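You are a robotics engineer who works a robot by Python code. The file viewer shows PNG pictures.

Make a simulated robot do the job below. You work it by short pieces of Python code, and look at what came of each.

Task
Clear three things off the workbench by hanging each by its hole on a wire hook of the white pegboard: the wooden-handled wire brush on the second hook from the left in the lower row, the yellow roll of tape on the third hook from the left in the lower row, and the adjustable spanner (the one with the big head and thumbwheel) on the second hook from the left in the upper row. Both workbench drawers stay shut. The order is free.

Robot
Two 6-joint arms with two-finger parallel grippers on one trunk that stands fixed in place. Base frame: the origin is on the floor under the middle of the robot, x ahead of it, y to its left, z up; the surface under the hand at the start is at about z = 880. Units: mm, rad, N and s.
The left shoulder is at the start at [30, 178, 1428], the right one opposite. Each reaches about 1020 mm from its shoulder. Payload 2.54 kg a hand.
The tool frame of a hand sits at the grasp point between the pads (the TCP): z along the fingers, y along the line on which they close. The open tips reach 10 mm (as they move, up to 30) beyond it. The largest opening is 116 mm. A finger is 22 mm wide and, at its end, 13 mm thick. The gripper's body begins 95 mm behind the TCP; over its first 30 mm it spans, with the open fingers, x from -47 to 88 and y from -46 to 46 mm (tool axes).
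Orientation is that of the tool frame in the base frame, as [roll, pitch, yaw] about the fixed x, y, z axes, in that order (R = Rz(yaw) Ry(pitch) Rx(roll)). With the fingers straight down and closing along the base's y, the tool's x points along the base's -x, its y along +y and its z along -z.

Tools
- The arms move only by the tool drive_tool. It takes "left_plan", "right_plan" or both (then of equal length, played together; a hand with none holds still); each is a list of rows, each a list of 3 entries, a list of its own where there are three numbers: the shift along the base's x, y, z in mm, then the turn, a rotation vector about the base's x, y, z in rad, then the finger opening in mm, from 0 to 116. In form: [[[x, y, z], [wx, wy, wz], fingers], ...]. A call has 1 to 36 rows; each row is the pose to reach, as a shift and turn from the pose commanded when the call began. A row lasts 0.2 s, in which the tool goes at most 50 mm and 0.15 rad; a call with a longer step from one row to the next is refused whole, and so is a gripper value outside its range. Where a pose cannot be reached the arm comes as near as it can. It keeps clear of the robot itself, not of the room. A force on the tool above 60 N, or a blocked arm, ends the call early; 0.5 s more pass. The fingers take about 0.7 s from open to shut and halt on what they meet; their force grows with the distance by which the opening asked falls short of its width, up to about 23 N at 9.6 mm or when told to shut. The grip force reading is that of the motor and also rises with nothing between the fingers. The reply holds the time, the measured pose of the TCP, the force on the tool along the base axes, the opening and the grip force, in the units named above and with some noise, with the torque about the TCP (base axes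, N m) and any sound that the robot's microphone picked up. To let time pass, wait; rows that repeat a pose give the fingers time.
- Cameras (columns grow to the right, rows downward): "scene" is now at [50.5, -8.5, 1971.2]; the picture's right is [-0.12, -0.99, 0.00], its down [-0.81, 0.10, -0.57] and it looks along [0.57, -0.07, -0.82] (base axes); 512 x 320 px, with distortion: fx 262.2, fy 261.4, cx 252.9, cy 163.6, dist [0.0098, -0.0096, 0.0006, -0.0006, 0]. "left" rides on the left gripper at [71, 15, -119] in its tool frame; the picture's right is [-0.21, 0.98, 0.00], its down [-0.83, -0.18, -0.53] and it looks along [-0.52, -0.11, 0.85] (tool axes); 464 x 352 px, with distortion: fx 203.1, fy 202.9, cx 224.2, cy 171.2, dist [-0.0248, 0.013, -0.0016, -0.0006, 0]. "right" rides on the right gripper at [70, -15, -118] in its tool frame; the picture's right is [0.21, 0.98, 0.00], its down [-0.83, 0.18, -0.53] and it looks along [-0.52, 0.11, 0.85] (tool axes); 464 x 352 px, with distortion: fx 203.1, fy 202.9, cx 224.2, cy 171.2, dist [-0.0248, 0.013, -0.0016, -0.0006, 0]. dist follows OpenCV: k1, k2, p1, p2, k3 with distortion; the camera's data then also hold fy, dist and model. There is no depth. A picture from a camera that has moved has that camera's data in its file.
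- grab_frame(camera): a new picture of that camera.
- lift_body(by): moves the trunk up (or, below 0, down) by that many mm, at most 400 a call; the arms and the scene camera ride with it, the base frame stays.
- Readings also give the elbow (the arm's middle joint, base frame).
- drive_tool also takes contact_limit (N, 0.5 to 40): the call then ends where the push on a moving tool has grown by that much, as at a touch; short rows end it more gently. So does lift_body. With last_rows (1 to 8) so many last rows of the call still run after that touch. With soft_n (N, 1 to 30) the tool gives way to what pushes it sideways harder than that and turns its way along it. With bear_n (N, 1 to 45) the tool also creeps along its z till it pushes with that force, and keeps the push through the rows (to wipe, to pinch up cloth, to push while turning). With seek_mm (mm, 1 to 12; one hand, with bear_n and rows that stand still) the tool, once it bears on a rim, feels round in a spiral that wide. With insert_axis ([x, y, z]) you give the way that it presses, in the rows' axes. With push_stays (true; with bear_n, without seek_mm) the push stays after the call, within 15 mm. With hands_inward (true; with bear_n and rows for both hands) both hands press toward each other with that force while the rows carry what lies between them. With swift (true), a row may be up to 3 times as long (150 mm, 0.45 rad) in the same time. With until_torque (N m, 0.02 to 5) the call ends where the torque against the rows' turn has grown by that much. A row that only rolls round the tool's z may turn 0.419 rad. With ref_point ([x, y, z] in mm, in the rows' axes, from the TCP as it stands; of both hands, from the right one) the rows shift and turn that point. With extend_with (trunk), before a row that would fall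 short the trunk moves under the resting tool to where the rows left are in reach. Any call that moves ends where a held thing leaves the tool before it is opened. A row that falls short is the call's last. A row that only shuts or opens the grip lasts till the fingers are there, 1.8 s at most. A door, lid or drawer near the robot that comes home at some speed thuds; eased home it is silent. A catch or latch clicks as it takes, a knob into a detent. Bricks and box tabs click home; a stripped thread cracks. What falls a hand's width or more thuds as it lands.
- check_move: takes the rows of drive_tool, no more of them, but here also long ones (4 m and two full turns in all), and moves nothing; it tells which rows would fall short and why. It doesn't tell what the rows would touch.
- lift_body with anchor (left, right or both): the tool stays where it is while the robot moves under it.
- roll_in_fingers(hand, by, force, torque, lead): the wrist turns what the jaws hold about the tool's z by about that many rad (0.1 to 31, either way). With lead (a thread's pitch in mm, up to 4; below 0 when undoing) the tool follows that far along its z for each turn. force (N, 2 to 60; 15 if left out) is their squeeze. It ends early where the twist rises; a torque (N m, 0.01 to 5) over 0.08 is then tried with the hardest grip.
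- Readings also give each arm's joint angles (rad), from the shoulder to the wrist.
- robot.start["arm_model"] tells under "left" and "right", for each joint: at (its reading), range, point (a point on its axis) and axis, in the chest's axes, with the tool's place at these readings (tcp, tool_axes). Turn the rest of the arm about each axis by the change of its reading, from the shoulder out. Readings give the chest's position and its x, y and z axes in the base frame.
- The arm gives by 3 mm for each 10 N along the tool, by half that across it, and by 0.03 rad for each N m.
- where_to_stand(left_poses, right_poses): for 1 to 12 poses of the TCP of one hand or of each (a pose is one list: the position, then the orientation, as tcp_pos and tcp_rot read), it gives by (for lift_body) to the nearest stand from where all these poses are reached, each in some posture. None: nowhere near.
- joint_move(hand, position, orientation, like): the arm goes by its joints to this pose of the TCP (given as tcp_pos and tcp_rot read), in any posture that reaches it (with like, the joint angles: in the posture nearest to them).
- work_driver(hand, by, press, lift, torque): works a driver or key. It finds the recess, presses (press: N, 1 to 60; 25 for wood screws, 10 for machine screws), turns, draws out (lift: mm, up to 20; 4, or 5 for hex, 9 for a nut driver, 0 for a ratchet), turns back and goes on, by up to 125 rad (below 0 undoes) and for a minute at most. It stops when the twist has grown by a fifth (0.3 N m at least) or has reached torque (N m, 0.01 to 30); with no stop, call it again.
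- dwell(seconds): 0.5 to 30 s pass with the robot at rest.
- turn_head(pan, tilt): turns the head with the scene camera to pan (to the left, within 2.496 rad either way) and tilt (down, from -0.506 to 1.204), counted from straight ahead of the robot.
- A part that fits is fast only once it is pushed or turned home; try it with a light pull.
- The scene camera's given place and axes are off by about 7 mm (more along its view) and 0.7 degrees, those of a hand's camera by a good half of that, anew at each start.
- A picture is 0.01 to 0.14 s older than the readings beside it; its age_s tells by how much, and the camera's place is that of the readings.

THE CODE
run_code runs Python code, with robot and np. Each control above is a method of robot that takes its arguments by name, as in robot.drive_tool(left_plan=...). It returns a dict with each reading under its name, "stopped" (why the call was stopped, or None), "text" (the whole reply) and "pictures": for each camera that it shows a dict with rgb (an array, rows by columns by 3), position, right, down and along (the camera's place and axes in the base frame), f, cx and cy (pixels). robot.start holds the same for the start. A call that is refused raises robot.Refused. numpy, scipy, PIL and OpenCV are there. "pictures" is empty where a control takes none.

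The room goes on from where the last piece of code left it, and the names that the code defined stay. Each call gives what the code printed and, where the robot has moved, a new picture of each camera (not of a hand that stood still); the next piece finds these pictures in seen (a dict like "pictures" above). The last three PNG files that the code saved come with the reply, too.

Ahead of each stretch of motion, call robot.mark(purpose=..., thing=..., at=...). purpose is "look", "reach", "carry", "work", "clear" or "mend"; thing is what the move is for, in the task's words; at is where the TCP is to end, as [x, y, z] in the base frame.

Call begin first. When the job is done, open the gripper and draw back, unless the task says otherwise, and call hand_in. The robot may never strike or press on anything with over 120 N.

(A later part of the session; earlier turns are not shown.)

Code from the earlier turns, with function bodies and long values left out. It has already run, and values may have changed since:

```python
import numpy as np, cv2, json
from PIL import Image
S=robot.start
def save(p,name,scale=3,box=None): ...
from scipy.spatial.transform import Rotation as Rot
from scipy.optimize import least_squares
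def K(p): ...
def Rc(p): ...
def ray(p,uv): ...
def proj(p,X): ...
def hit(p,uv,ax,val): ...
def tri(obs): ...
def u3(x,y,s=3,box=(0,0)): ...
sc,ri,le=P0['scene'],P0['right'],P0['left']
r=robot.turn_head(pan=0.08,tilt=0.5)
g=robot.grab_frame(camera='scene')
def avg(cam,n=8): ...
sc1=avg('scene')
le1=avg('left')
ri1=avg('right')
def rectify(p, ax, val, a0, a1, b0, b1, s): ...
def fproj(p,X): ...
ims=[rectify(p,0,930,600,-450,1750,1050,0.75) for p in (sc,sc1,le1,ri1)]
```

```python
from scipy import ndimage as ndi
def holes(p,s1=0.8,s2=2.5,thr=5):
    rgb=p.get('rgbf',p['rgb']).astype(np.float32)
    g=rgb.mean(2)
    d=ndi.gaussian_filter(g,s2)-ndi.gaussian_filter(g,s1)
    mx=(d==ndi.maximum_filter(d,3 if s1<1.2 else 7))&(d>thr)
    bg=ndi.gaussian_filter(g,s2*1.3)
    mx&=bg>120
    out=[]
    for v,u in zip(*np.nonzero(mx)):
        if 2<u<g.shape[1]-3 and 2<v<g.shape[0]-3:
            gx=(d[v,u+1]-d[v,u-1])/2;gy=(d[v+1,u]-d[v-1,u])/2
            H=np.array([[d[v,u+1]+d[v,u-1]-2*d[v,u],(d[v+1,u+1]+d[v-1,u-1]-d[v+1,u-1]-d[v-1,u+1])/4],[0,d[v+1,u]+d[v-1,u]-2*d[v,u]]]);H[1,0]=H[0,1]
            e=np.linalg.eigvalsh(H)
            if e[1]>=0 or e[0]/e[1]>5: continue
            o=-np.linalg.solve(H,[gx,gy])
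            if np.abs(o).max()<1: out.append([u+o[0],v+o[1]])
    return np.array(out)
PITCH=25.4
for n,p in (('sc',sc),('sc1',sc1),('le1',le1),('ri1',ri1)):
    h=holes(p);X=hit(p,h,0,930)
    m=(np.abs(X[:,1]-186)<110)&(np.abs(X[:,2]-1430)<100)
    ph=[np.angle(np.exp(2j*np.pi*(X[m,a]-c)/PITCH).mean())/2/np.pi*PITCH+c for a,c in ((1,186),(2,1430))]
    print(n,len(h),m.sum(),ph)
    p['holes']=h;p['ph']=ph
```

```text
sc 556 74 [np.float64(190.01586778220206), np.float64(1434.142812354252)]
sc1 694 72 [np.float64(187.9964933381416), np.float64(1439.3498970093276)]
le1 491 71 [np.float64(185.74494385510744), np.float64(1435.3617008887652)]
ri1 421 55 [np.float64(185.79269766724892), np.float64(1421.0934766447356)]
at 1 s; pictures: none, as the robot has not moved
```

```python
for p,c in ((sc,'scene'),(sc1,'scene'),(le1,'left'),(ri1,'right')): p['cam']=c
MOUNT={c:np.zeros(6) for c in ('scene','left','right')}
BOARD=np.array([930,186,1432,0,25.4])
def cor(p,m=None,e=None):
    if m is None: m=MOUNT[p['cam']]
    if e is None: e=p.get('e',np.zeros(6))
    m=m+e
    R=Rc(p);q=dict(p)
    q['position']=p['position']+m[:3]@R
    R2=Rot.from_rotvec(m[3:]).as_matrix().T@R
    q['right'],q['down'],q['along']=R2
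    return q
def orth(p):
    U,_,Vt=np.linalg.svd(Rc(p));p['right'],p['down'],p['along']=U@Vt
for p in (sc,sc1,le1,ri1): orth(p)
def gridX(ij,B=None):
    B=BOARD if B is None else B
    ij=np.asarray(ij,float)
    return B[:3]+B[4]*(ij[...,0:1]*np.array([-np.sin(B[3]),np.cos(B[3]),0])+ij[...,1:2]*np.array([0,0,1.]))
def assoc_grow(p,ph):
    h=p['holes'];X=hit(p,h,0,930)[:,1:]
    G=(X-ph)/PITCH
    for rad in (4,7,10,14,25,25):
        ij=np.round(G);m=(np.abs(G-ij).max(1)<0.17)&(np.abs(ij).max(1)<=rad)&(ij[:,1]>-8)&(ij[:,1]<12)&(ij[:,0]<14)&(ij[:,0]>-22)
        H,_=cv2.findHomography(X[m],ij[m],0)
        G=cv2.perspectiveTransform(X.reshape(-1,1,2),H).reshape(-1,2)
    m&=np.abs(G-ij).max(1)<0.11
    p['gij']=ij[m];p['guv']=h[m]
    return m.sum()
for p in (sc,sc1,le1,ri1): print(assoc_grow(p,np.array(p['ph'])))
save(sc,'a.png',8,(100,170,290,280))
```

```text
397
486
375
304
at 1 s; pictures: a.png
```

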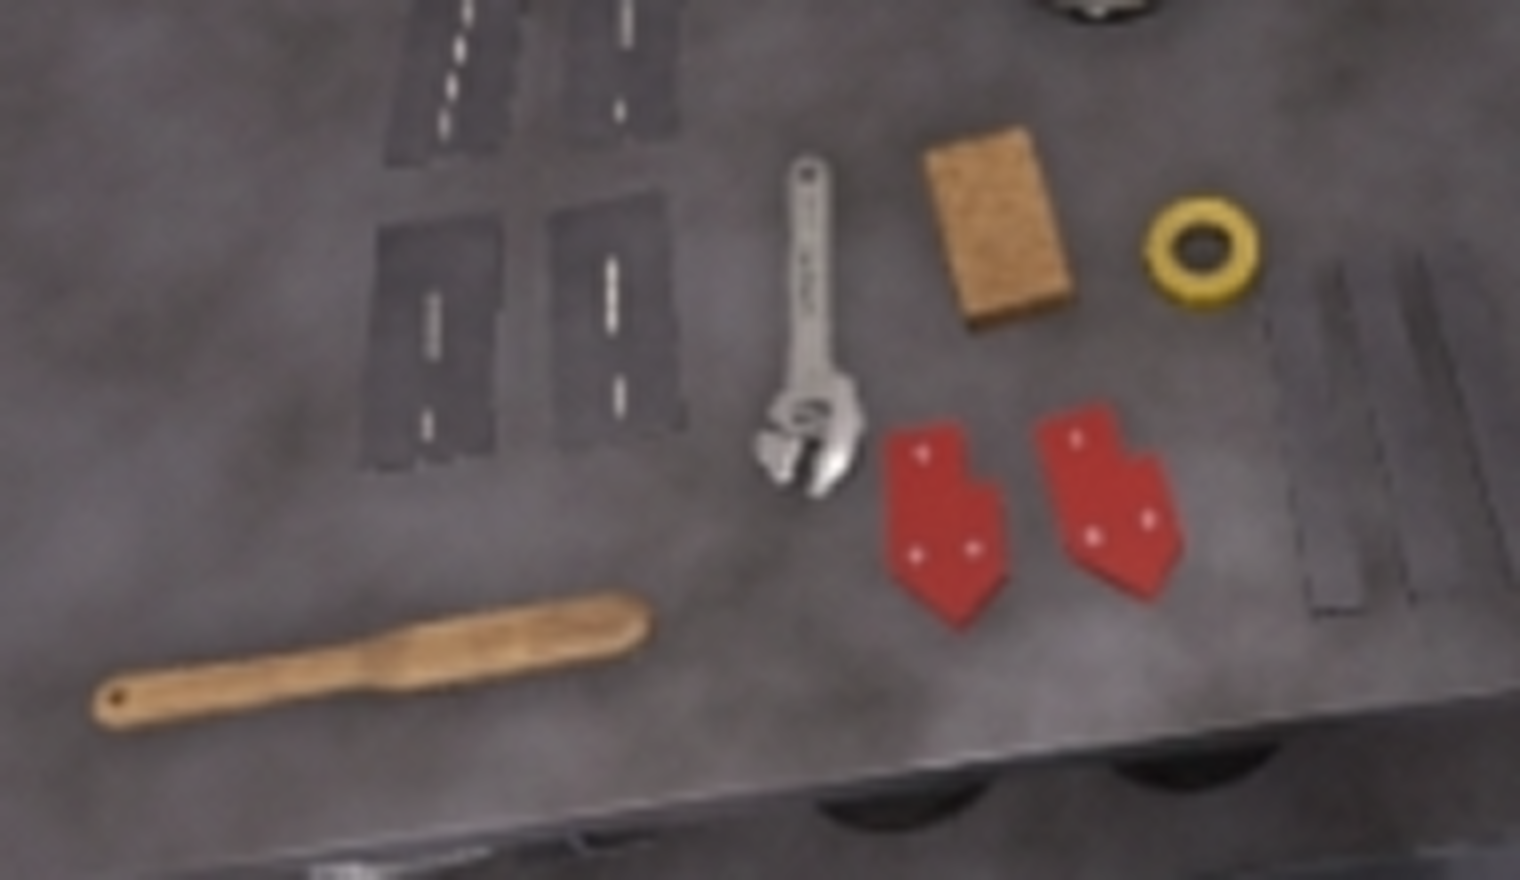

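```python
def us(x,y): return u3(x,y,8,(100,170))
def ur(x,y): return u3(x,y,8,(190,60))
def ul(x,y): return u3(x,y,8,(130,0))
PTS={
'r1':[(sc,us(922,453)),(ri1,ur(539,362)),(le1,ul(402,584))],
'r2':[(sc,us(916,555)),(ri1,ur(577,266)),(le1,ul(374,461))],
'r3':[(sc,us(974,548)),(ri1,ur(525,257)),(le1,ul(316,477))],
'r4':[(sc,us(1076,438)),(ri1,ur(400,329)),(le1,ul(247,620))],
'r5':[(sc,us(1093,537)),(ri1,ur(419,226)),(le1,ul(197,502))],
'r6':[(sc,us(1149,519)),(ri1,ur(363,225)),(le1,ul(146,528))],
}
VIEWS=[sc,sc1,le1,ri1]
PX={}
from scipy.sparse import lil_matrix
def bundle(verbose=True,pitch_sd=0.3):
    global BOARD
    cams=['scene','left','right'];names=list(PTS)
    for n in names:
        if n not in PX: PX[n]=tri([(cor(p),uv) for p,uv in PTS[n]])[0]
    nv=len(VIEWS)
    x0=np.concatenate([BOARD]+[MOUNT[c] for c in cams]+[p.get('e',np.zeros(6)) for p in VIEWS]+[PX[n] for n in names])
    idx={id(p):i for i,p in enumerate(VIEWS)}
    def f(x):
        B=x[:5];M=dict(zip(cams,x[5:23].reshape(3,6)));E=x[23:23+6*nv].reshape(nv,6);X=x[23+6*nv:].reshape(-1,3)
        Q=[cor(p,M[p['cam']],E[i]) for i,p in enumerate(VIEWS)]
        r=[[(B[4]-25.4)/pitch_sd,B[3]/0.02]]
        r.append(M['scene']/np.array([4,4,6,.007,.007,.007]))
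        for c in ('left','right'): r.append(M[c]/np.array([2.3,2.3,3.5,.004,.004,.004]))
        r.append((E/np.array([.3,.3,.3,.0013,.0013,.0013])).ravel())
        for p,q in zip(VIEWS,Q):
            if 'gij' in p and len(p['gij']): r.append(((fproj(q,gridX(p['gij'],B))-p['guv'])/0.45).ravel())
        for n,Xn in zip(names,X):
            for p,uv in PTS[n]: r.append((fproj(Q[idx[id(p)]],Xn)-uv)/0.3)
        return np.concatenate(r)
    s=least_squares(f,x0,x_scale='jac',loss='soft_l1',f_scale=2.0)
    x=s.x;sd=np.sqrt(np.diag(np.linalg.pinv(s.jac.T@s.jac,rcond=1e-15)))
    BOARD=x[:5]
    for c,m in zip(cams,x[5:23].reshape(3,6)): MOUNT[c]=m
    for p,e in zip(VIEWS,x[23:23+6*nv].reshape(nv,6)): p['e']=e
    for n,Xn in zip(names,x[23+6*nv:].reshape(-1,3)): PX[n]=Xn
    if verbose:
        print('board',BOARD,BOARD[3]*1000,sd[:5])
        for i,c in enumerate(cams): print(c,MOUNT[c]*[1,1,1,1e3,1e3,1e3],sd[5+6*i:11+6*i]*[1,1,1,1e3,1e3,1e3])
        for p in VIEWS:
            print(p['cam'],'e',p['e']*[1,1,1,1e3,1e3,1e3],(len(p['gij']),np.std(fproj(cor(p),gridX(p['gij']))-p['guv']).round(3)) if 'gij' in p and len(p['gij']) else '')
        for i,n in enumerate(names): print(n,PX[n],sd[23+6*nv+3*i:26+6*nv+3*i],np.array([fproj(cor(p),PX[n])-uv for p,uv in PTS[n]]).round(1).tolist())
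bundle()
def T(obs): return tri([(cor(p),uv) for p,uv in obs])
def us1(x,y): return u3(x,y,6,(120,100))
def ul6(x,y): return u3(x,y,6,(120,200))
def ur6(x,y): return u3(x,y,6,(100,180))
print('brush hole',*T([(sc,us(118,697)),(ri1,ur(1249,373)),(le1,ul(1173,175))]))
print('brush end',*T([(sc,us(652,618)),(ri1,ur(823,289)),(le1,ul(622,338))]))
print('span hole',*T([(sc,us(807,174)),(ri1,ur(543,662)),(le1,ul(612,908))]))
print('span tip',*T([(sc,us(816,494)),(ri1,ur(640,362)),(le1,ul(505,528))]))
print('tape',*T([(sc,us(1203,246)),(ri1,ur(226,474)),(le1,ul(176,851))]))
print('hook2 bend',*T([(sc1,us1(612,598)),(ri1,ur6(1034,458)),(le1,ul6(586,186))]))
print('hook2 root',*T([(sc1,us1(633,541)),(ri1,ur6(992,517)),(le1,ul6(621,266))]))
print('hook2 tip',*T([(ri1,ur6(1052,485)),(le1,ul6(572,203))]))
print('hook3 bend',*T([(ri1,ur6(638,410)),(le1,ul6(130,256))]))
print('hookU bend',*T([(sc1,us1(455,307)),(le1,ul6(806,632))]))
print('hookU tip',*T([(sc1,us1(447,288)),(le1,ul6(803,672))]))
print('shelf BL',*T([(sc1,us1(435,752)),(ri1,ur6(1145,305)),(le1,u3(795,588))]))
print('shelf FL',*T([(sc1,us1(397,842)),(ri1,ur6(1190,220)),(le1,u3(787,524))]))
```

```text
board [ 927.422  187.716 1435.674    0.004   25.432] 4.353874438020952 [4.333 2.171 3.24  0.002 0.133]
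scene [ 0.384  4.302 -6.604  0.219  1.258  4.605] [1.813 1.276 2.353 1.219 1.981 1.789]
left [ 0.279  0.411  7.701 -1.159  1.179 -1.145] [2.034 1.519 2.515 1.465 1.769 2.213]
right [  0.323  -2.367  -7.953 -10.277   5.096   4.416] [1.876 1.524 2.356 1.893 1.99  2.283]
scene e [ 0.005 -0.04  -0.116  0.301  0.624 -0.421] (397, np.float64(0.139))
scene e [-0.003  0.061  0.101 -0.294 -0.578  0.58 ] (486, np.float64(0.125))
left e [ 0.005  0.007  0.038 -0.121  0.123 -0.12 ] (375, np.float64(0.197))
right e [ 0.005 -0.036 -0.039 -0.69   0.461  0.413] (304, np.float64(0.138))
r1 [489.963 101.141 890.806] [2.696 1.786 6.741] [[0.1, 0.1], [-0.0, 0.2], [-0.0, -0.1]]
r2 [434.13  106.164 891.716] [2.476 1.751 6.666] [[0.1, -0.0], [-0.0, 0.2], [0.1, -0.2]]
r3 [434.74   75.875 891.63 ] [2.473 1.754 6.68 ] [[0.1, -0.2], [-0.0, -0.0], [0.1, -0.1]]
r4 [488.577  17.594 890.611] [2.695 1.853 6.735] [[0.1, -0.1], [0.0, 0.1], [0.1, -0.2]]
r5 [432.192  13.612 891.5  ] [2.467 1.814 6.648] [[0.1, -0.0], [-0.0, 0.1], [0.0, -0.1]]
r6 [437.971 -16.563 891.208] [2.489 1.875 6.654] [[0.1, 0.1], [0.1, 0.1], [-0.0, 0.0]]
brush hole [403.475 495.422 916.382] [array([0.1, 0.1]), array([-0.1,  0.3]), array([ 0.1, -0.3])]
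brush end [411.992 239.266 910.394] [array([-0.2,  0. ]), array([-0.1, -0.1]), array([-0.1,  0.2])]
span hole [675.336 161.957 883.031] [array([0.1, 0. ]), array([-0.1,  0.3]), array([ 0. , -0.3])]
span tip [477.231 159.429 885.459] [array([-0.1, -0.1]), array([-0.1, -0.1]), array([ 0. , -0.1])]
tape [590.571 -63.484 897.627] [array([0. , 0.2]), array([0. , 0.1]), array([-0.1,  0.1])]
hook2 bend [ 850.996  187.704 1422.085] [array([-0. , -0.3]), array([-0.1, -0. ]), array([-0. , -0.4])]
hook2 root [ 922.974  187.931 1414.082] [array([-0.2,  0.1]), array([-0.1, -0.1]), array([-0.1,  0.2])]
hook2 tip [ 833.304  186.441 1449.531] [array([ 0.1, -0.4]), array([-0. ,  0.5])]
hook3 bend [ 856.14   -41.568 1420.081] [array([-0. ,  0.1]), array([ 0. , -0.2])]
hookU bend [ 850.365  265.198 1620.83 ] [array([0. , 0.1]), array([0. , 0.1])]
hookU tip [ 837.387  264.139 1638.143] [array([0. , 0.3]), array([0.2, 0.6])]
shelf BL [ 922.935  344.265 1223.028] [array([-0.1, -0.5]), array([-0.3,  0.2]), array([-0. , -0.9])]
shelf FL [ 834.298  345.474 1218.455] [array([0. , 0.1]), array([ 0.1, -0. ]), array([0. , 0.1])]
at 1 s; pictures: none, as the robot has not moved
```

```python
from scipy.interpolate import CubicSpline, PchipInterpolator
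from scipy.spatial.transform import Slerp, RotationSpline
LAST=r
RD=np.diag([-1.,1,-1])
def Rt(dip_deg=90,yaw_deg=0,roll_deg=0):
    # tool z dips by dip below the horizontal, heading yaw; tool -x is 'up/forward'
    return Rot.from_euler('z',yaw_deg,degrees=True).as_matrix()@Rot.from_euler('y',-(90-dip_deg),degrees=True).as_matrix()@RD@Rot.from_euler('z',roll_deg,degrees=True).as_matrix()
def pose(h,r=None):
    r=r or LAST
    return np.array(r[h+'_tcp_pos'],float),Rot.from_euler('xyz',r[h+'_tcp_rot']).as_matrix()
def rpy(R): return Rot.from_matrix(R).as_euler('xyz').tolist()
GRIP={'left':116.,'right':116.}
def plan(h,way,v=44,w=0.125,ramp=3,start=None,minrows=2):
    # way: list of (pos,R,opening); smooth path through them
    p0,R0=start or pose(h)
    P=np.array([p0]+[x[0] for x in way],float);Rs=[R0]+[x[1] for x in way];G=np.array([GRIP[h]]+[x[2] for x in way],float)
    W=np.array([Rot.from_matrix(R@R0.T).as_rotvec() for R in Rs])
    seg=np.maximum(np.maximum(np.linalg.norm(np.diff(P,axis=0),axis=1)/v,np.linalg.norm(np.diff(W,axis=0),axis=1)/w),1e-3)
    s=np.r_[0,np.cumsum(seg)]
    F=PchipInterpolator(s,np.c_[P-p0,W,G])
    ss=np.linspace(0,s[-1],800);D=F(ss)
    c=np.r_[0,np.cumsum(np.maximum(np.maximum(np.linalg.norm(np.diff(D[:,:3],axis=0),axis=1)/v,np.linalg.norm(np.diff(D[:,3:6],axis=0),axis=1)/w),1e-9))]
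    n=minrows
    while True:
        k=np.arange(n)+.5;vel=np.sin(np.pi/2*np.minimum(1,np.minimum(k,n-k)/ramp))
        if vel.sum()>=c[-1]: break
        n+=1
    D=F(np.interp(np.cumsum(vel)/vel.sum()*c[-1],c,ss))
    return [[d[:3].tolist(),d[3:6].tolist(),float(np.clip(d[6],0,116))] for d in D]
def brief(r,h):
    print('t',r['time_s'],'stopped',r['stopped'])
    for l in r['text'].split('\n'):
        o='right' if h=='left' else 'left'
        if not l.startswith((o+'_','chest axes','time_s','head','trunk')): print('  ',l)
def drive(h,rows,**k):
    global LAST
    r=robot.drive_tool(**{h+'_plan':rows},**k)
    LAST=r;GRIP[h]=rows[-1][2];brief(r,h);return r
def ik(h,p,R,chest_z):
    sh=np.array([30,178 if h=='left' else -178,chest_z+1.4])
    wc=np.array(p)-245*R[:,2]-sh
    yaw=np.arctan2(wc[1],wc[0]);rho=np.hypot(wc[0],wc[1])-100;d=np.hypot(rho,wc[2]);an=np.arctan2(rho,wc[2])
    a=an-np.arccos(np.clip((353.6**2+d*d-326.4**2)/(2*353.6*d),-1,1));b=an+np.arccos(np.clip((326.4**2+d*d-353.6**2)/(2*326.4*d),-1,1))
    z=Rot.from_euler('z',-yaw).apply(R[:,2])
    return np.array([yaw,a,b,np.arctan2(z[1],-z[2]),np.arccos(z[0]),d])
def P6(p,R): return list(map(float,p))+rpy(R)
print(robot.where_to_stand(right_poses=[P6([590,-63,905],Rt()),P6([850,-42,1420],Rt(15))],left_poses=[P6([568,160,908],Rt()),P6([720,265,1600],Rt(50)),P6([830,265,1510],Rt(10))]))
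print(robot.where_to_stand(left_poses=[P6([408,390,920],Rt(90,90)),P6([720,188,1400],Rt(50)),P6([810,188,1330],Rt(15))]))
for cz in (1327,1297,1277,1227):
    print(cz,ik('right',[590,-63,905],Rt(),cz),ik('left',[568,160,908],Rt(),cz),ik('left',[720,265,1600],Rt(50),cz),ik('left',[408,390,920],Rt(90,90),cz),sep='\n  ')
```

```text
{'stopped': None, 'text': 'by: -100.0', 'by': -100.0, 'pictures': {}}
{'stopped': None, 'text': 'by: -200.0', 'by': -200.0, 'pictures': {}}
1327
  [  0.203   1.233   2.705   0.      1.571 504.296]
  [ -0.033   1.189   2.797   0.      1.571 472.094]
  [  0.162   0.416   1.142  -0.134   0.884 635.741]
  [  0.511   1.094   3.082   0.      1.571 371.281]
1297
  [  0.203   1.156   2.671   0.      1.571 494.48 ]
  [ -0.033   1.109   2.76    0.      1.571 461.789]
  [  0.162   0.486   0.999  -0.134   0.884 657.741]
  [  0.511   1.      3.032   0.      1.571 359.09 ]
1277
  [  0.203   1.106   2.645   0.      1.571 488.85 ]
  [ -0.033   1.057   2.731   0.      1.571 455.887]
  [  0.162   0.572   0.864  -0.134   0.884 672.752]
  [  0.511   0.937   2.993   0.      1.571 352.15 ]
1227
  [  0.203   0.984   2.568   0.      1.571 478.157]
  [ -0.033   0.929   2.646   0.      1.571 444.739]
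  [  0.162   0.666   0.666  -0.134   0.884 711.353]
  [  0.511   0.779   2.878   0.      1.571 339.366]
at 1 s; pictures: scene
```

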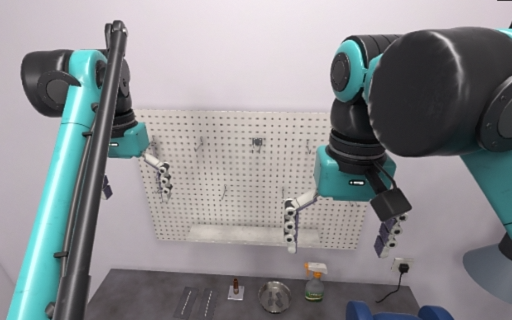

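```python
def snap(cam,n=10):
    p=avg(cam,n);p['cam']=cam;orth(p)
    if cam!='scene':
        p['tcp'],p['R']=pose(cam);p['width']=LAST[cam+'_grip_width']
    return p
robot.mark(purpose="reach",thing="yellow roll of tape",at=[590,-63,1000])
LAST=robot.turn_head(pan=0.12,tilt=0.76)
LAST=robot.lift_body(by=-100);brief(LAST,'right')
sc2=snap('scene',3);le2=snap('left');ri2=snap('right')
rows=plan('right',[([560,-66,1200],Rt(),95),([590,-63,1000],Rt(),84)])
print(len(rows),robot.check_move(right_plan=rows)['text'])
drive('right',rows)
ri3=snap('right');sc3=snap('scene',3)
save(ri3,'a.png',3);save(sc3,'b.png',3)
```

```text
t 4.2 stopped None
   right_tcp_pos: [353.3, -92.4, 1622.0]
   right_tcp_rot: [-3.141, -0.001, 3.14]
   right_contact_force: [0.6, -0.2, 0.4]
   right_ft_torque: [0.0, -0.01, -0.02]
   right_grip_width: 115.9
   right_gripper_force: 0.0
   right_joint angles: [-0.26, -0.101, 0.0, 0.955, 0.0, 1.571, 0.262]
   right_elbow: [-4.8, -186.0, 1683.7]
   chest position: [2.7, -0.2, 1326.4]
18 every row is in reach
t 9.4 stopped None
   right_tcp_pos: [586.6, -64.2, 1000.5]
   right_tcp_rot: [-3.138, -0.003, 3.141]
   right_contact_force: [0.0, 0.1, -0.1]
   right_ft_torque: [0.01, 0.03, 0.01]
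   right_grip_width: 82.7
   right_gripper_force: 0.2
   right_joint angles: [-0.202, 0.981, 0.0, 2.587, -0.003, 1.571, 0.202]
   right_elbow: [317.9, -119.1, 1526.5]
   right joints allow a turn about the tool's z of: [2.793, -3.142]
   chest position: [3.9, 0.1, 1328.3]
at 9 s; pictures: scene, right, left, a.png, b.png
```

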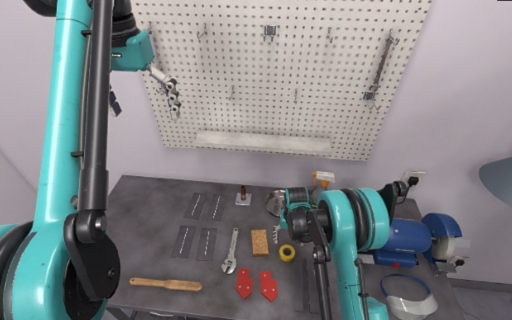

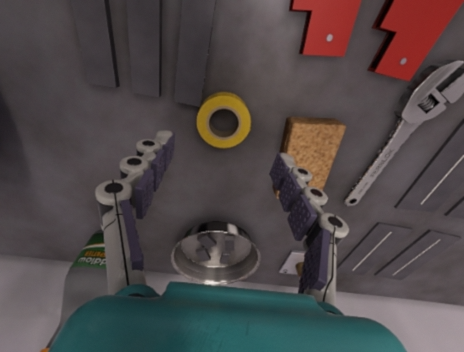

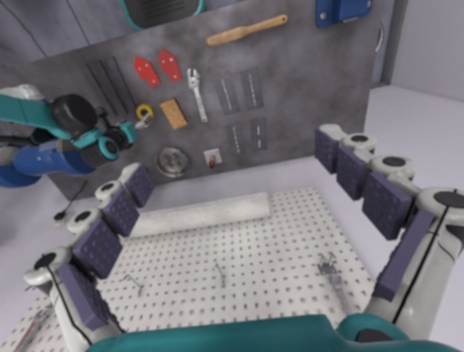

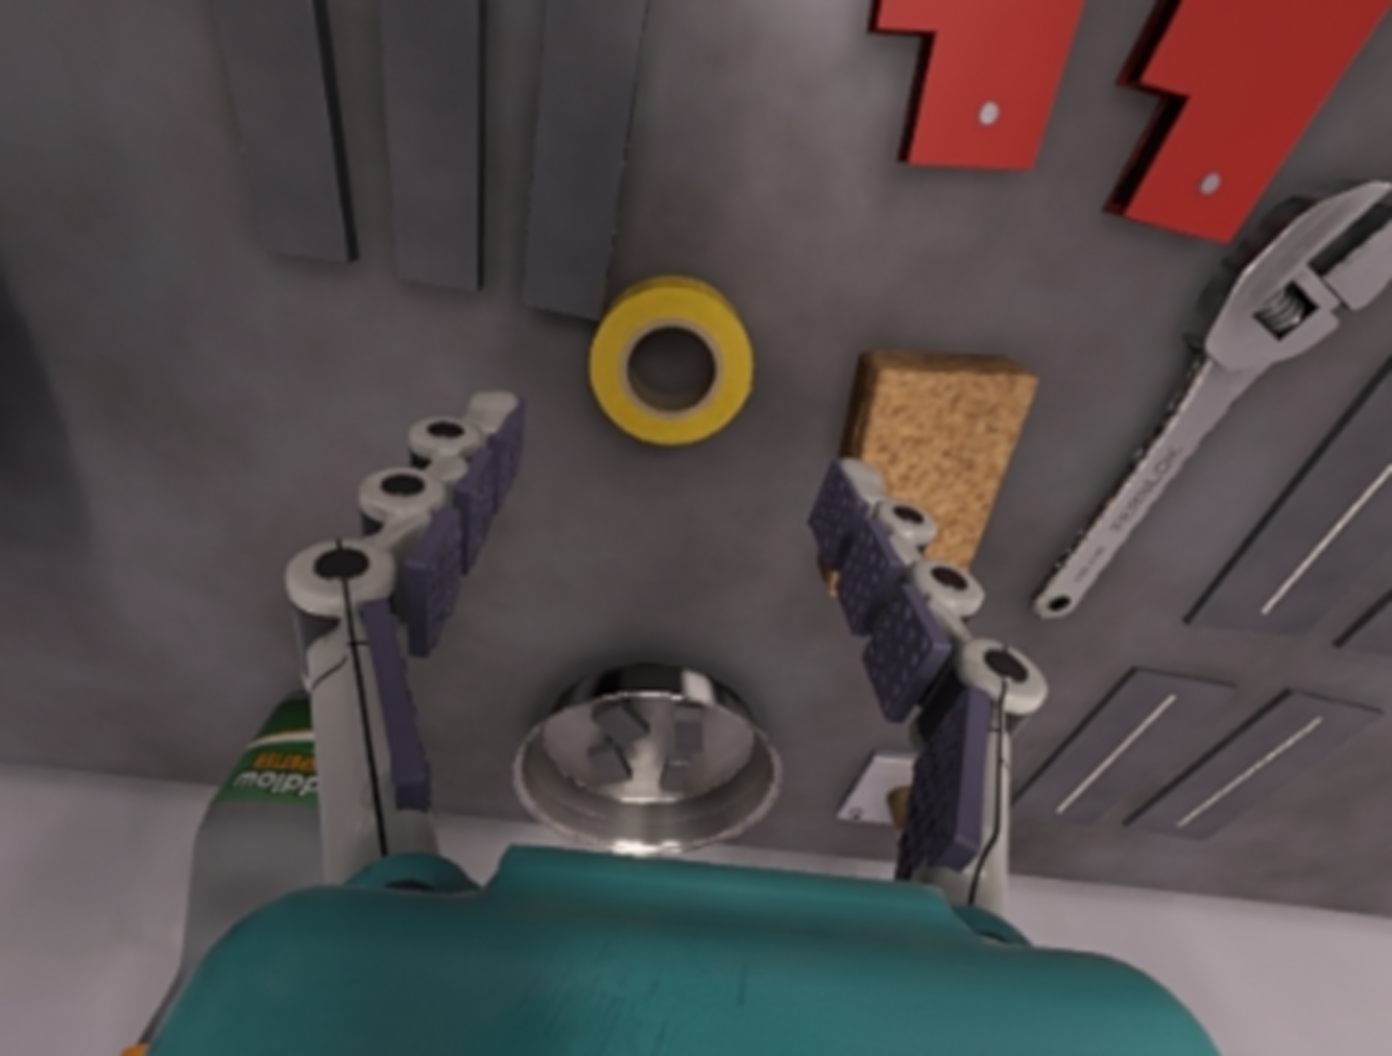

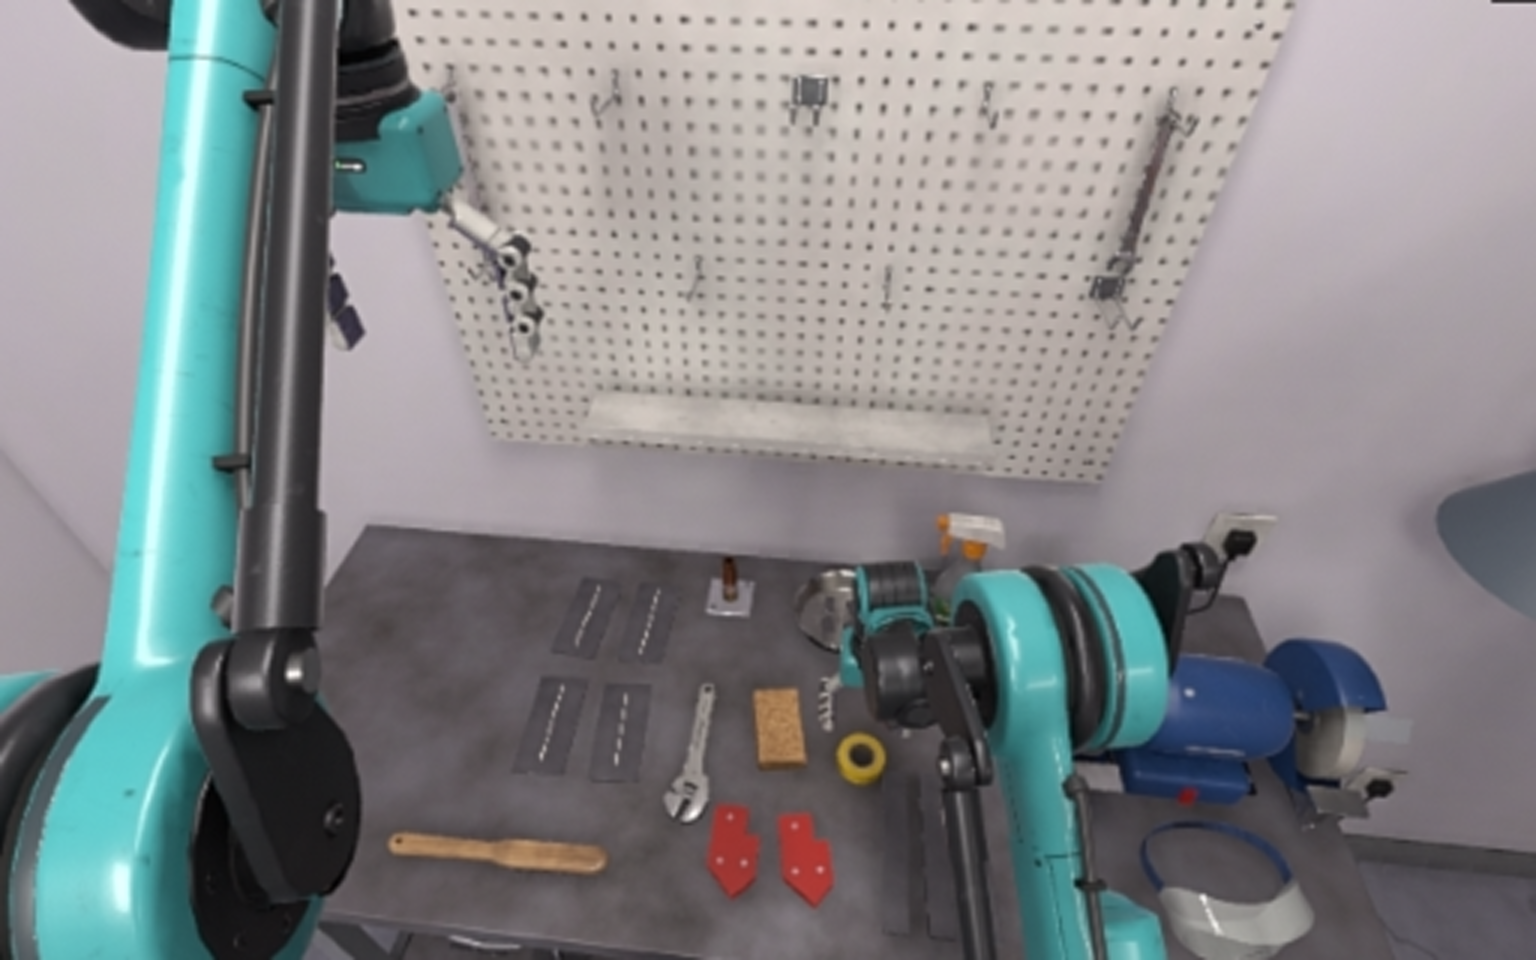

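```python
def assoc(p,s1=0.8,s2=2.5,thr=5,tol=0.11,mask=None):
    h=holes(p,s1,s2,thr);q=cor(p)
    d=ray(q,h);n=np.array([np.cos(BOARD[3]),np.sin(BOARD[3]),0])
    t=((BOARD[:3]-q['position'])@n)/(d@n);X=q['position']+d*t[:,None]
    G=(X[:,1:]-BOARD[1:3])/BOARD[4]
    ok=(t>0)&(G[:,1]>-7.5)&(G[:,1]<11.5)&(G[:,0]<13.5)&(G[:,0]>-21.5)
    if mask is not None: ok&=mask(h)
    h=h[ok];G0=G[ok]
    ph=np.angle(np.exp(2j*np.pi*G0).mean(0))/2/np.pi
    G=G0-ph
    for it in range(4):
        ij=np.round(G);m=np.abs(G-ij).max(1)<(0.2 if it==0 else tol*1.3)
        H,_=cv2.findHomography(G0[m],ij[m],cv2.LMEDS if it<2 else 0)
        G=cv2.perspectiveTransform(G0.reshape(-1,1,2),H).reshape(-1,2)
    m=np.abs(G-ij).max(1)<tol
    for a in ((0,0),(0,-1),(-9,0),(-9,-1),(3,8),(3,7)): m&=np.abs(ij-a).sum(1)>0
    p['gij']=ij[m];p['guv']=h[m]
    print('assoc',p['cam'],len(h),m.sum(),'phase mm',ph*25.4)
def blob(p,uv,rad=3,sign=1,ch=None):
    g=p.get('rgbf',p['rgb']).astype(float);g=g.mean(2) if ch is None else g[...,ch]
    uv=np.array(uv,float)
    for it in range(6):
        yy,xx=np.mgrid[-rad:rad+.01:.25,-rad:rad+.01:.25];rr=np.hypot(xx,yy)
        v=sign*ndi.map_coordinates(g,[uv[1]+yy,uv[0]+xx],order=3)
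        bg=np.median(v[(rr>rad*.75)&(rr<=rad)]);pk=v[rr<rad*.75].max()
        w=np.maximum(v-(bg+.35*(pk-bg)),0)*(rr<rad)
        uv=uv+[(w*xx).sum()/w.sum(),(w*yy).sum()/w.sum()]
    return uv
for p in (le2,ri2,sc3): assoc(p)
VIEWS+= [le2,ri2,sc3,ri3]
for n in ('r1','r2','r3','r4','r5','r6'):
    PTS[n]=[(p,blob(p,fproj(cor(p),PX[n]),2.5,1,1)) for p in (sc,ri1,le1,le2,ri2,sc3)]
PTS['r1'].append((ri3,blob(ri3,u3(1210,183),7,1,1)))
PTS['r4'].append((ri3,blob(ri3,u3(989,113),7,1,1)))
PTS['spanhole']=[(sc,us(807,174)),(ri1,ur(543,662)),(le1,ul(612,908)),(ri3,u3(1058,604))]
PTS['tape']=[(sc,us(1203,246)),(ri1,ur(226,474)),(le1,ul(176,851)),(ri3,u3(671,368))]
bundle()
save(ri3,'a.png',6,(120,70,380,230))
save(ri2,'b.png',6,(100,110,360,270))
```

```text
assoc left 313 284 phase mm [-0.552 -1.87 ]
assoc right 188 187 phase mm [ 2.549 -3.392]
assoc scene 611 568 phase mm [0.173 0.151]
board [ 928.959  187.683 1434.66     0.004   25.479] 4.118836507845395 [2.253 1.948 2.059 0.002 0.049]
scene [ 0.659  4.381 -6.475  0.188  1.37   4.773] [1.557 1.199 2.159 0.956 1.694 1.565]
left [ 0.367  1.254  7.25  -0.837  1.749 -1.371] [1.568 1.382 2.192 1.122 1.454 1.917]
right [ -0.527  -2.679  -7.583 -11.969   4.257   4.91 ] [1.551 1.367 2.197 1.455 1.628 1.826]
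scene e [ 0.016 -0.03  -0.217  0.348  0.574 -0.454] (397, np.float64(0.139))
scene e [-0.008  0.035 -0.005 -0.229 -0.601  0.516] (486, np.float64(0.125))
left e [ 0.062 -0.065  0.692  0.469 -0.296 -0.01 ] (375, np.float64(0.2))
right e [ 0.108 -0.037 -0.054  0.632  1.476  0.037] (304, np.float64(0.138))
left e [-0.056  0.086 -0.578 -0.562  0.483 -0.133] (284, np.float64(0.227))
right e [-0.162  0.022 -0.006 -1.754 -1.203  0.777] (187, np.float64(0.132))
scene e [-0.004  0.017  0.206 -0.111  0.072  0.097] (568, np.float64(0.133))
right e [ 0.041 -0.024  0.021  0.138  0.206 -0.343] 
r1 [489.926 101.03  891.108] [1.761 1.555 2.316] [[-0.0, 0.0], [0.1, 0.1], [-0.1, -0.1], [0.0, -0.1], [-0.1, 0.2], [0.1, -0.2], [-0.0, -0.0]]
r2 [434.42  106.055 891.446] [1.851 1.54  3.281] [[0.1, -0.1], [0.2, 0.0], [0.1, -0.1], [0.0, -0.1], [-0.1, 0.0], [0.0, -0.0]]
r3 [434.978  75.999 890.809] [1.853 1.541 3.286] [[0.2, -0.2], [0.1, -0.1], [0.2, -0.0], [-0.0, -0.1], [-0.0, 0.1], [0.0, -0.0]]
r4 [487.865  17.669 890.506] [1.755 1.517 2.511] [[0.1, 0.1], [0.1, -0.0], [-0.0, -0.3], [0.1, 0.1], [0.0, 0.1], [0.2, -0.1], [-0.0, 0.0]]
r5 [432.564  13.098 890.831] [1.857 1.551 3.253] [[0.2, 0.0], [-0.0, 0.1], [0.1, -0.1], [-0.0, -0.0], [-0.0, -0.0], [-0.1, -0.1]]
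r6 [438.001 -16.986 890.625] [1.87  1.567 3.252] [[0.2, 0.1], [0.1, -0.0], [-0.0, -0.2], [0.0, 0.1], [-0.0, 0.1], [-0.0, -0.1]]
spanhole [676.067 161.764 883.07 ] [2.05  1.843 2.43 ] [[0.0, -0.1], [-0.1, 0.4], [-0.0, -0.1], [0.0, -0.1]]
tape [591.305 -64.582 894.324] [2.239 1.59  3.896] [[0.2, 0.3], [-0.1, -0.0], [-0.1, 0.1], [0.1, 0.1]]
at 9 s; pictures: a.png, b.png
```

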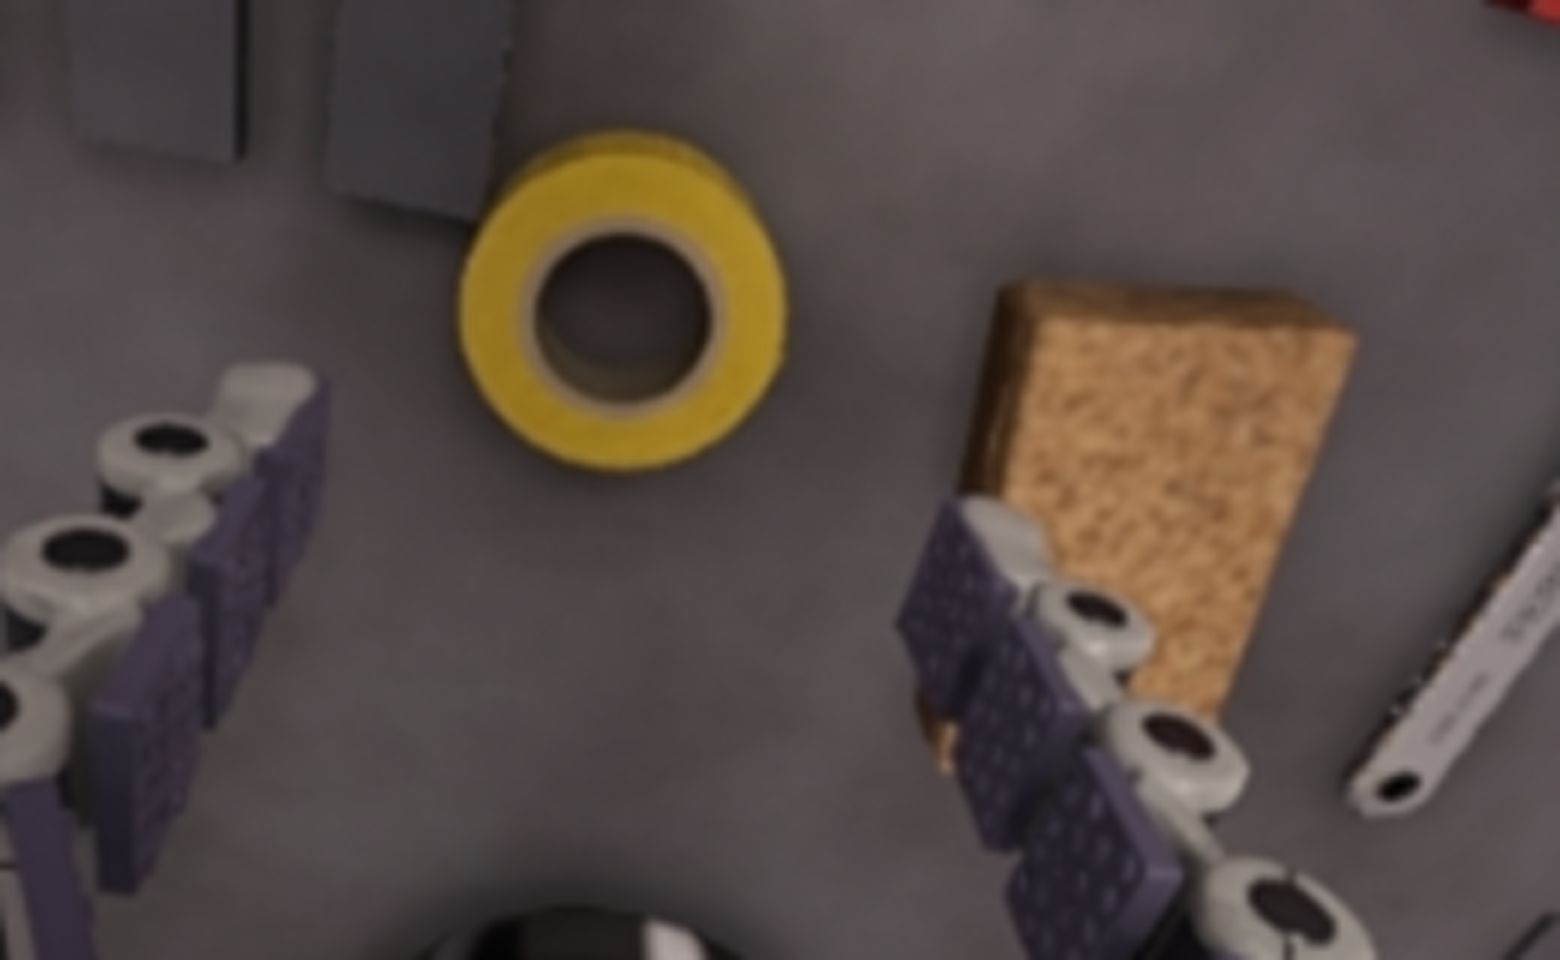

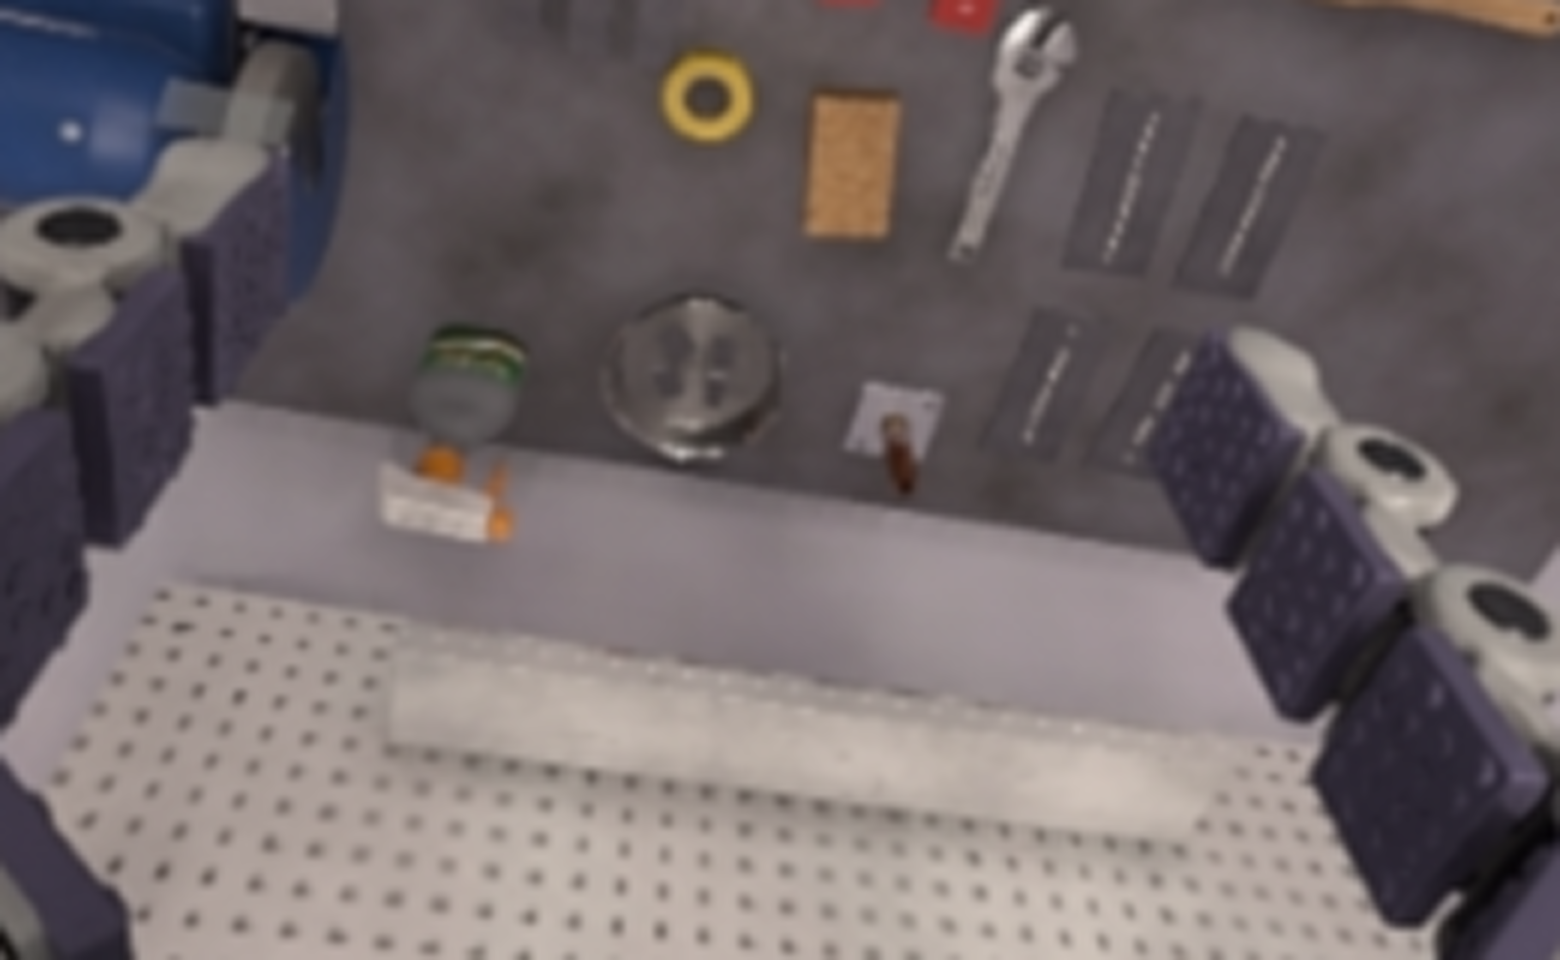

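```python
def intool(p):
    q=cor(p,e=np.zeros(6));t=dict(q);R=p['R']
    t['position']=R.T@(q['position']-p['tcp'])
    for k in ('right','down','along'): t[k]=R.T@q[k]
    return t
def ua(x,y): return u3(x,y,6,(120,70))
def ub(x,y): return u3(x,y,6,(100,110))
t3=intool(ri3);t2=intool(ri2);print(t3['position'],t2['position'])
def sym(t,a,b):
    # a on the -y finger, b on the +y finger
    s=least_squares(lambda x:np.r_[fproj(t,[x[0],-x[1],x[2]])-a,fproj(t,x)-b],[10,50,0]);return s.x,s.fun
print('open tip',hit(t2,ub(1205,335),1,58),hit(t2,ub(1145,457),1,58),hit(t2,ub(288,163),1,-58),sym(t2,ub(288,163),ub(1205,335)))
print('83 tip',hit(t3,ua(945,502),1,41.4),hit(t3,ua(896,622),1,41.4),hit(t3,ua(329,380),1,-41.4),sym(t3,ua(329,380),ua(945,502)))
for a,b in (((80,228),(1391,460)),):
    print(sym(t2,ub(*a),ub(*b)),hit(t2,ub(*a),0,12),hit(t2,ub(*b),0,12))
print(sym(t2,u3(164,605),u3(1138,745)),hit(t2,u3(164,605),0,12),hit(t2,u3(1138,745),0,12))
print(sym(t3,ua(171,439),ua(1096,610)),hit(t3,ua(171,439),0,12),hit(t3,ua(1096,610),0,12))
print(sym(t3,u3(341,563),u3(1005,665)),hit(t3,u3(341,563),0,12),hit(t3,u3(1005,665),0,12))
q=cor(ri3)
for z in (894,899):
    print(z,[hit(q,ua(*a),2,z).round(1) for a in ((458,312),(788,316),(622,152),(622,470),(535,317),(712,317),(624,233),(624,403))])
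print('tape bottom edge',hit(q,ua(622,130),2,880),hit(q,ua(622,130),2,877),'inner',hit(q,ua(624,366),2,880))
print('bar',hit(q,ua(475,220),2,885),hit(q,ua(330,188),2,885),'cork',hit(q,ua(1000,288),2,880),hit(q,ua(960,490),2,880))
Image.fromarray(rectify(q,2,885,300,-200,750,440,3)).save('a.png')
```

```text
[  73.594  -17.839 -122.926] [  75.134  -16.271 -124.617]
open tip [10.434 58.     5.501] [-9.126 58.     5.478] [  4.101 -58.     17.014] (array([16.457, 50.841, -7.167]), array([ 0.062, -0.325, -0.069,  0.358]))
83 tip [ 7.686 41.4   22.519] [-12.288  41.4    22.661] [  7.119 -41.4    23.857] (array([ 8.091, 41.051, 21.671]), array([-0.004,  0.022,  0.005, -0.023]))
(array([ 18.948,  60.841, -31.381]), array([ 0.09 , -0.493, -0.102,  0.567])) [ 12.    -66.163 -20.403] [ 12.     70.818 -19.117]
(array([ 19.302,  61.525, -73.274]), array([ 0.017, -0.111, -0.019,  0.137])) [ 12.    -67.414 -66.614] [ 12.     71.773 -66.474]
(array([10.195, 52.539, -4.934]), array([ 0.054, -0.287, -0.06 ,  0.316])) [ 12.    -51.47   -8.672] [12.    50.743 -7.832]
(array([ 10.788,  53.234, -52.2  ]), array([ 0.088, -0.534, -0.095,  0.615])) [ 12.    -52.438 -53.91 ] [ 12.     52.149 -53.105]
894 [array([597.2, -96. , 894. ]), array([584.4, -33.3, 894. ]), array([561.4, -71.2, 894. ]), array([623.6, -57.8, 894. ]), array([595.1, -81.2, 894. ]), array([587.7, -47.6, 894. ]), array([575.5, -67.8, 894. ]), array([608.9, -60.5, 894. ])]
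899 [array([595.4, -95.7, 899. ]), array([582.8, -34.3, 899. ]), array([560.3, -71.4, 899. ]), array([621.2, -58.3, 899. ]), array([593.3, -81.2, 899. ]), array([586.1, -48.4, 899. ]), array([574.2, -68.1, 899. ]), array([606.8, -61. , 899. ])]
tape bottom edge [560.376 -71.428 880.   ] [560.955 -71.303 877.   ] inner [606.544 -61.04  880.   ]
bar [581.643 -95.902 885.   ] [ 581.501 -123.826  885.   ] cork [573.777  10.353 880.   ] [619.123  18.783 880.   ]
at 9 s; pictures: a.png
```

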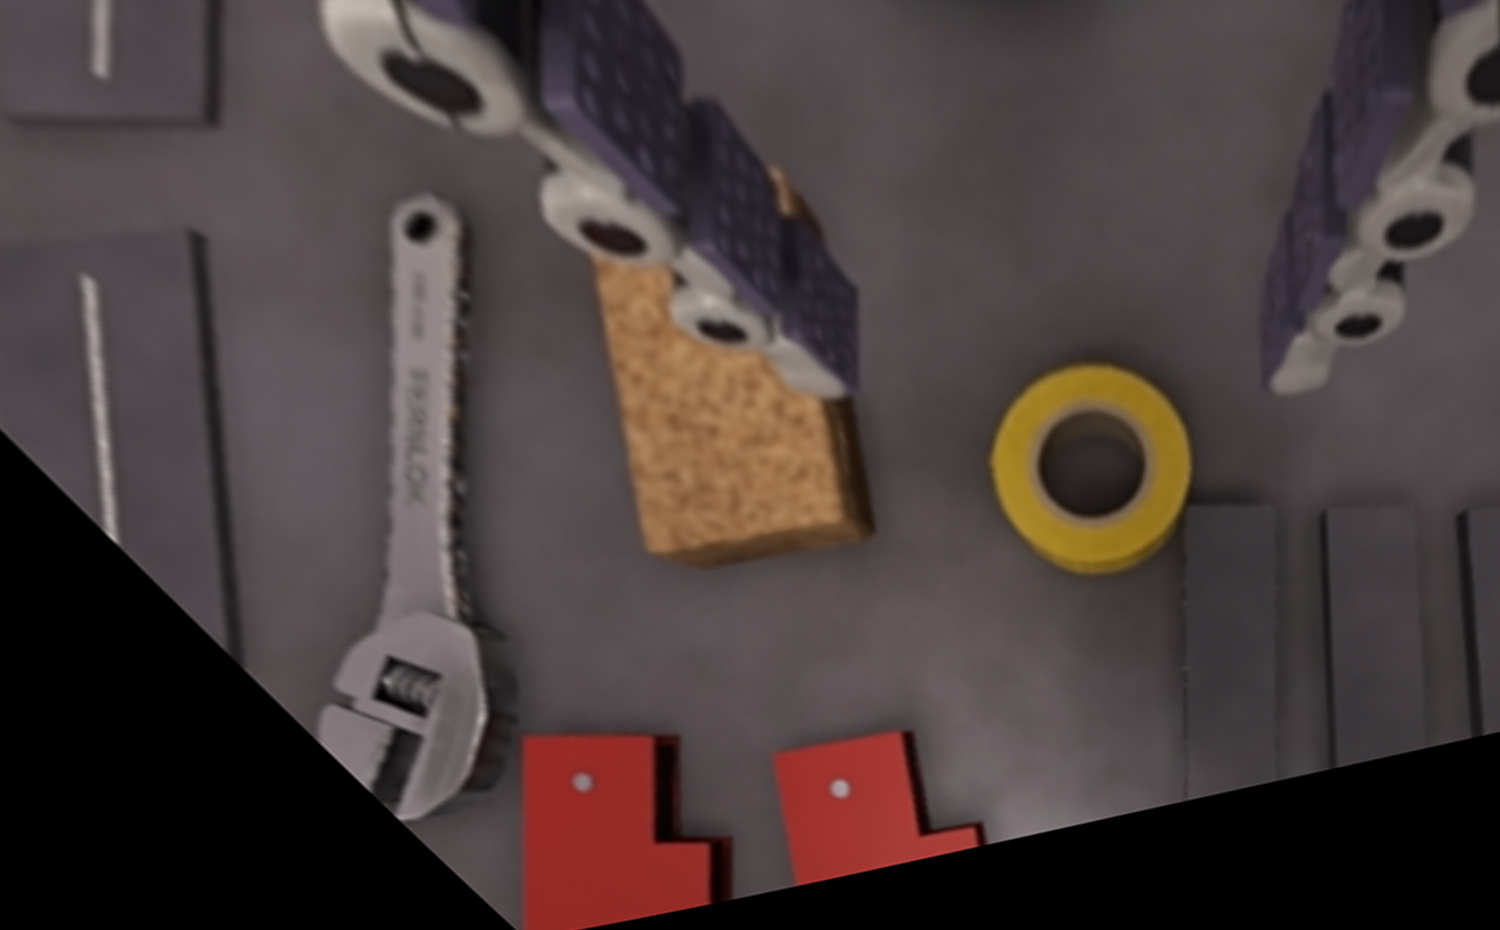

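```python
def reach(w): return 30-(60-np.sqrt(3600-((w-26.6)/2)**2))
tgt=[590,-65,911]
robot.mark(purpose="reach",thing="yellow roll of tape",at=tgt)
rows=plan('right',[([590,-65,945],Rt(90,12),79),(tgt,Rt(90,12),78)],v=30)
rows+=[[rows[-1][0],rows[-1][1],48]]
drive('right',rows)
ri4=snap('right')
save(ri4,'a.png',3)
print(intool(ri4)['position'])
```

```text
t 11.7 stopped None
   right_tcp_pos: [591.8, -64.2, 911.6]
   right_tcp_rot: [3.137, 0.004, -2.93]
   right_contact_force: [0.3, -0.1, 1.6]
   right_ft_torque: [0.04, -0.02, -0.02]
   right_grip_width: 60.6
   right_gripper_force: 22.9
   right_joint angles: [-0.199, 1.204, 0.0, 2.707, 0.003, 1.564, -0.014]
   right_elbow: [353.4, -111.3, 1454.3]
   right joints allow a turn about the tool's z of: [2.967, -2.967]
   chest position: [4.1, 0.1, 1328.3]
[  74.776  -17.757 -124.425]
at 12 s; pictures: scene, right, a.png
```

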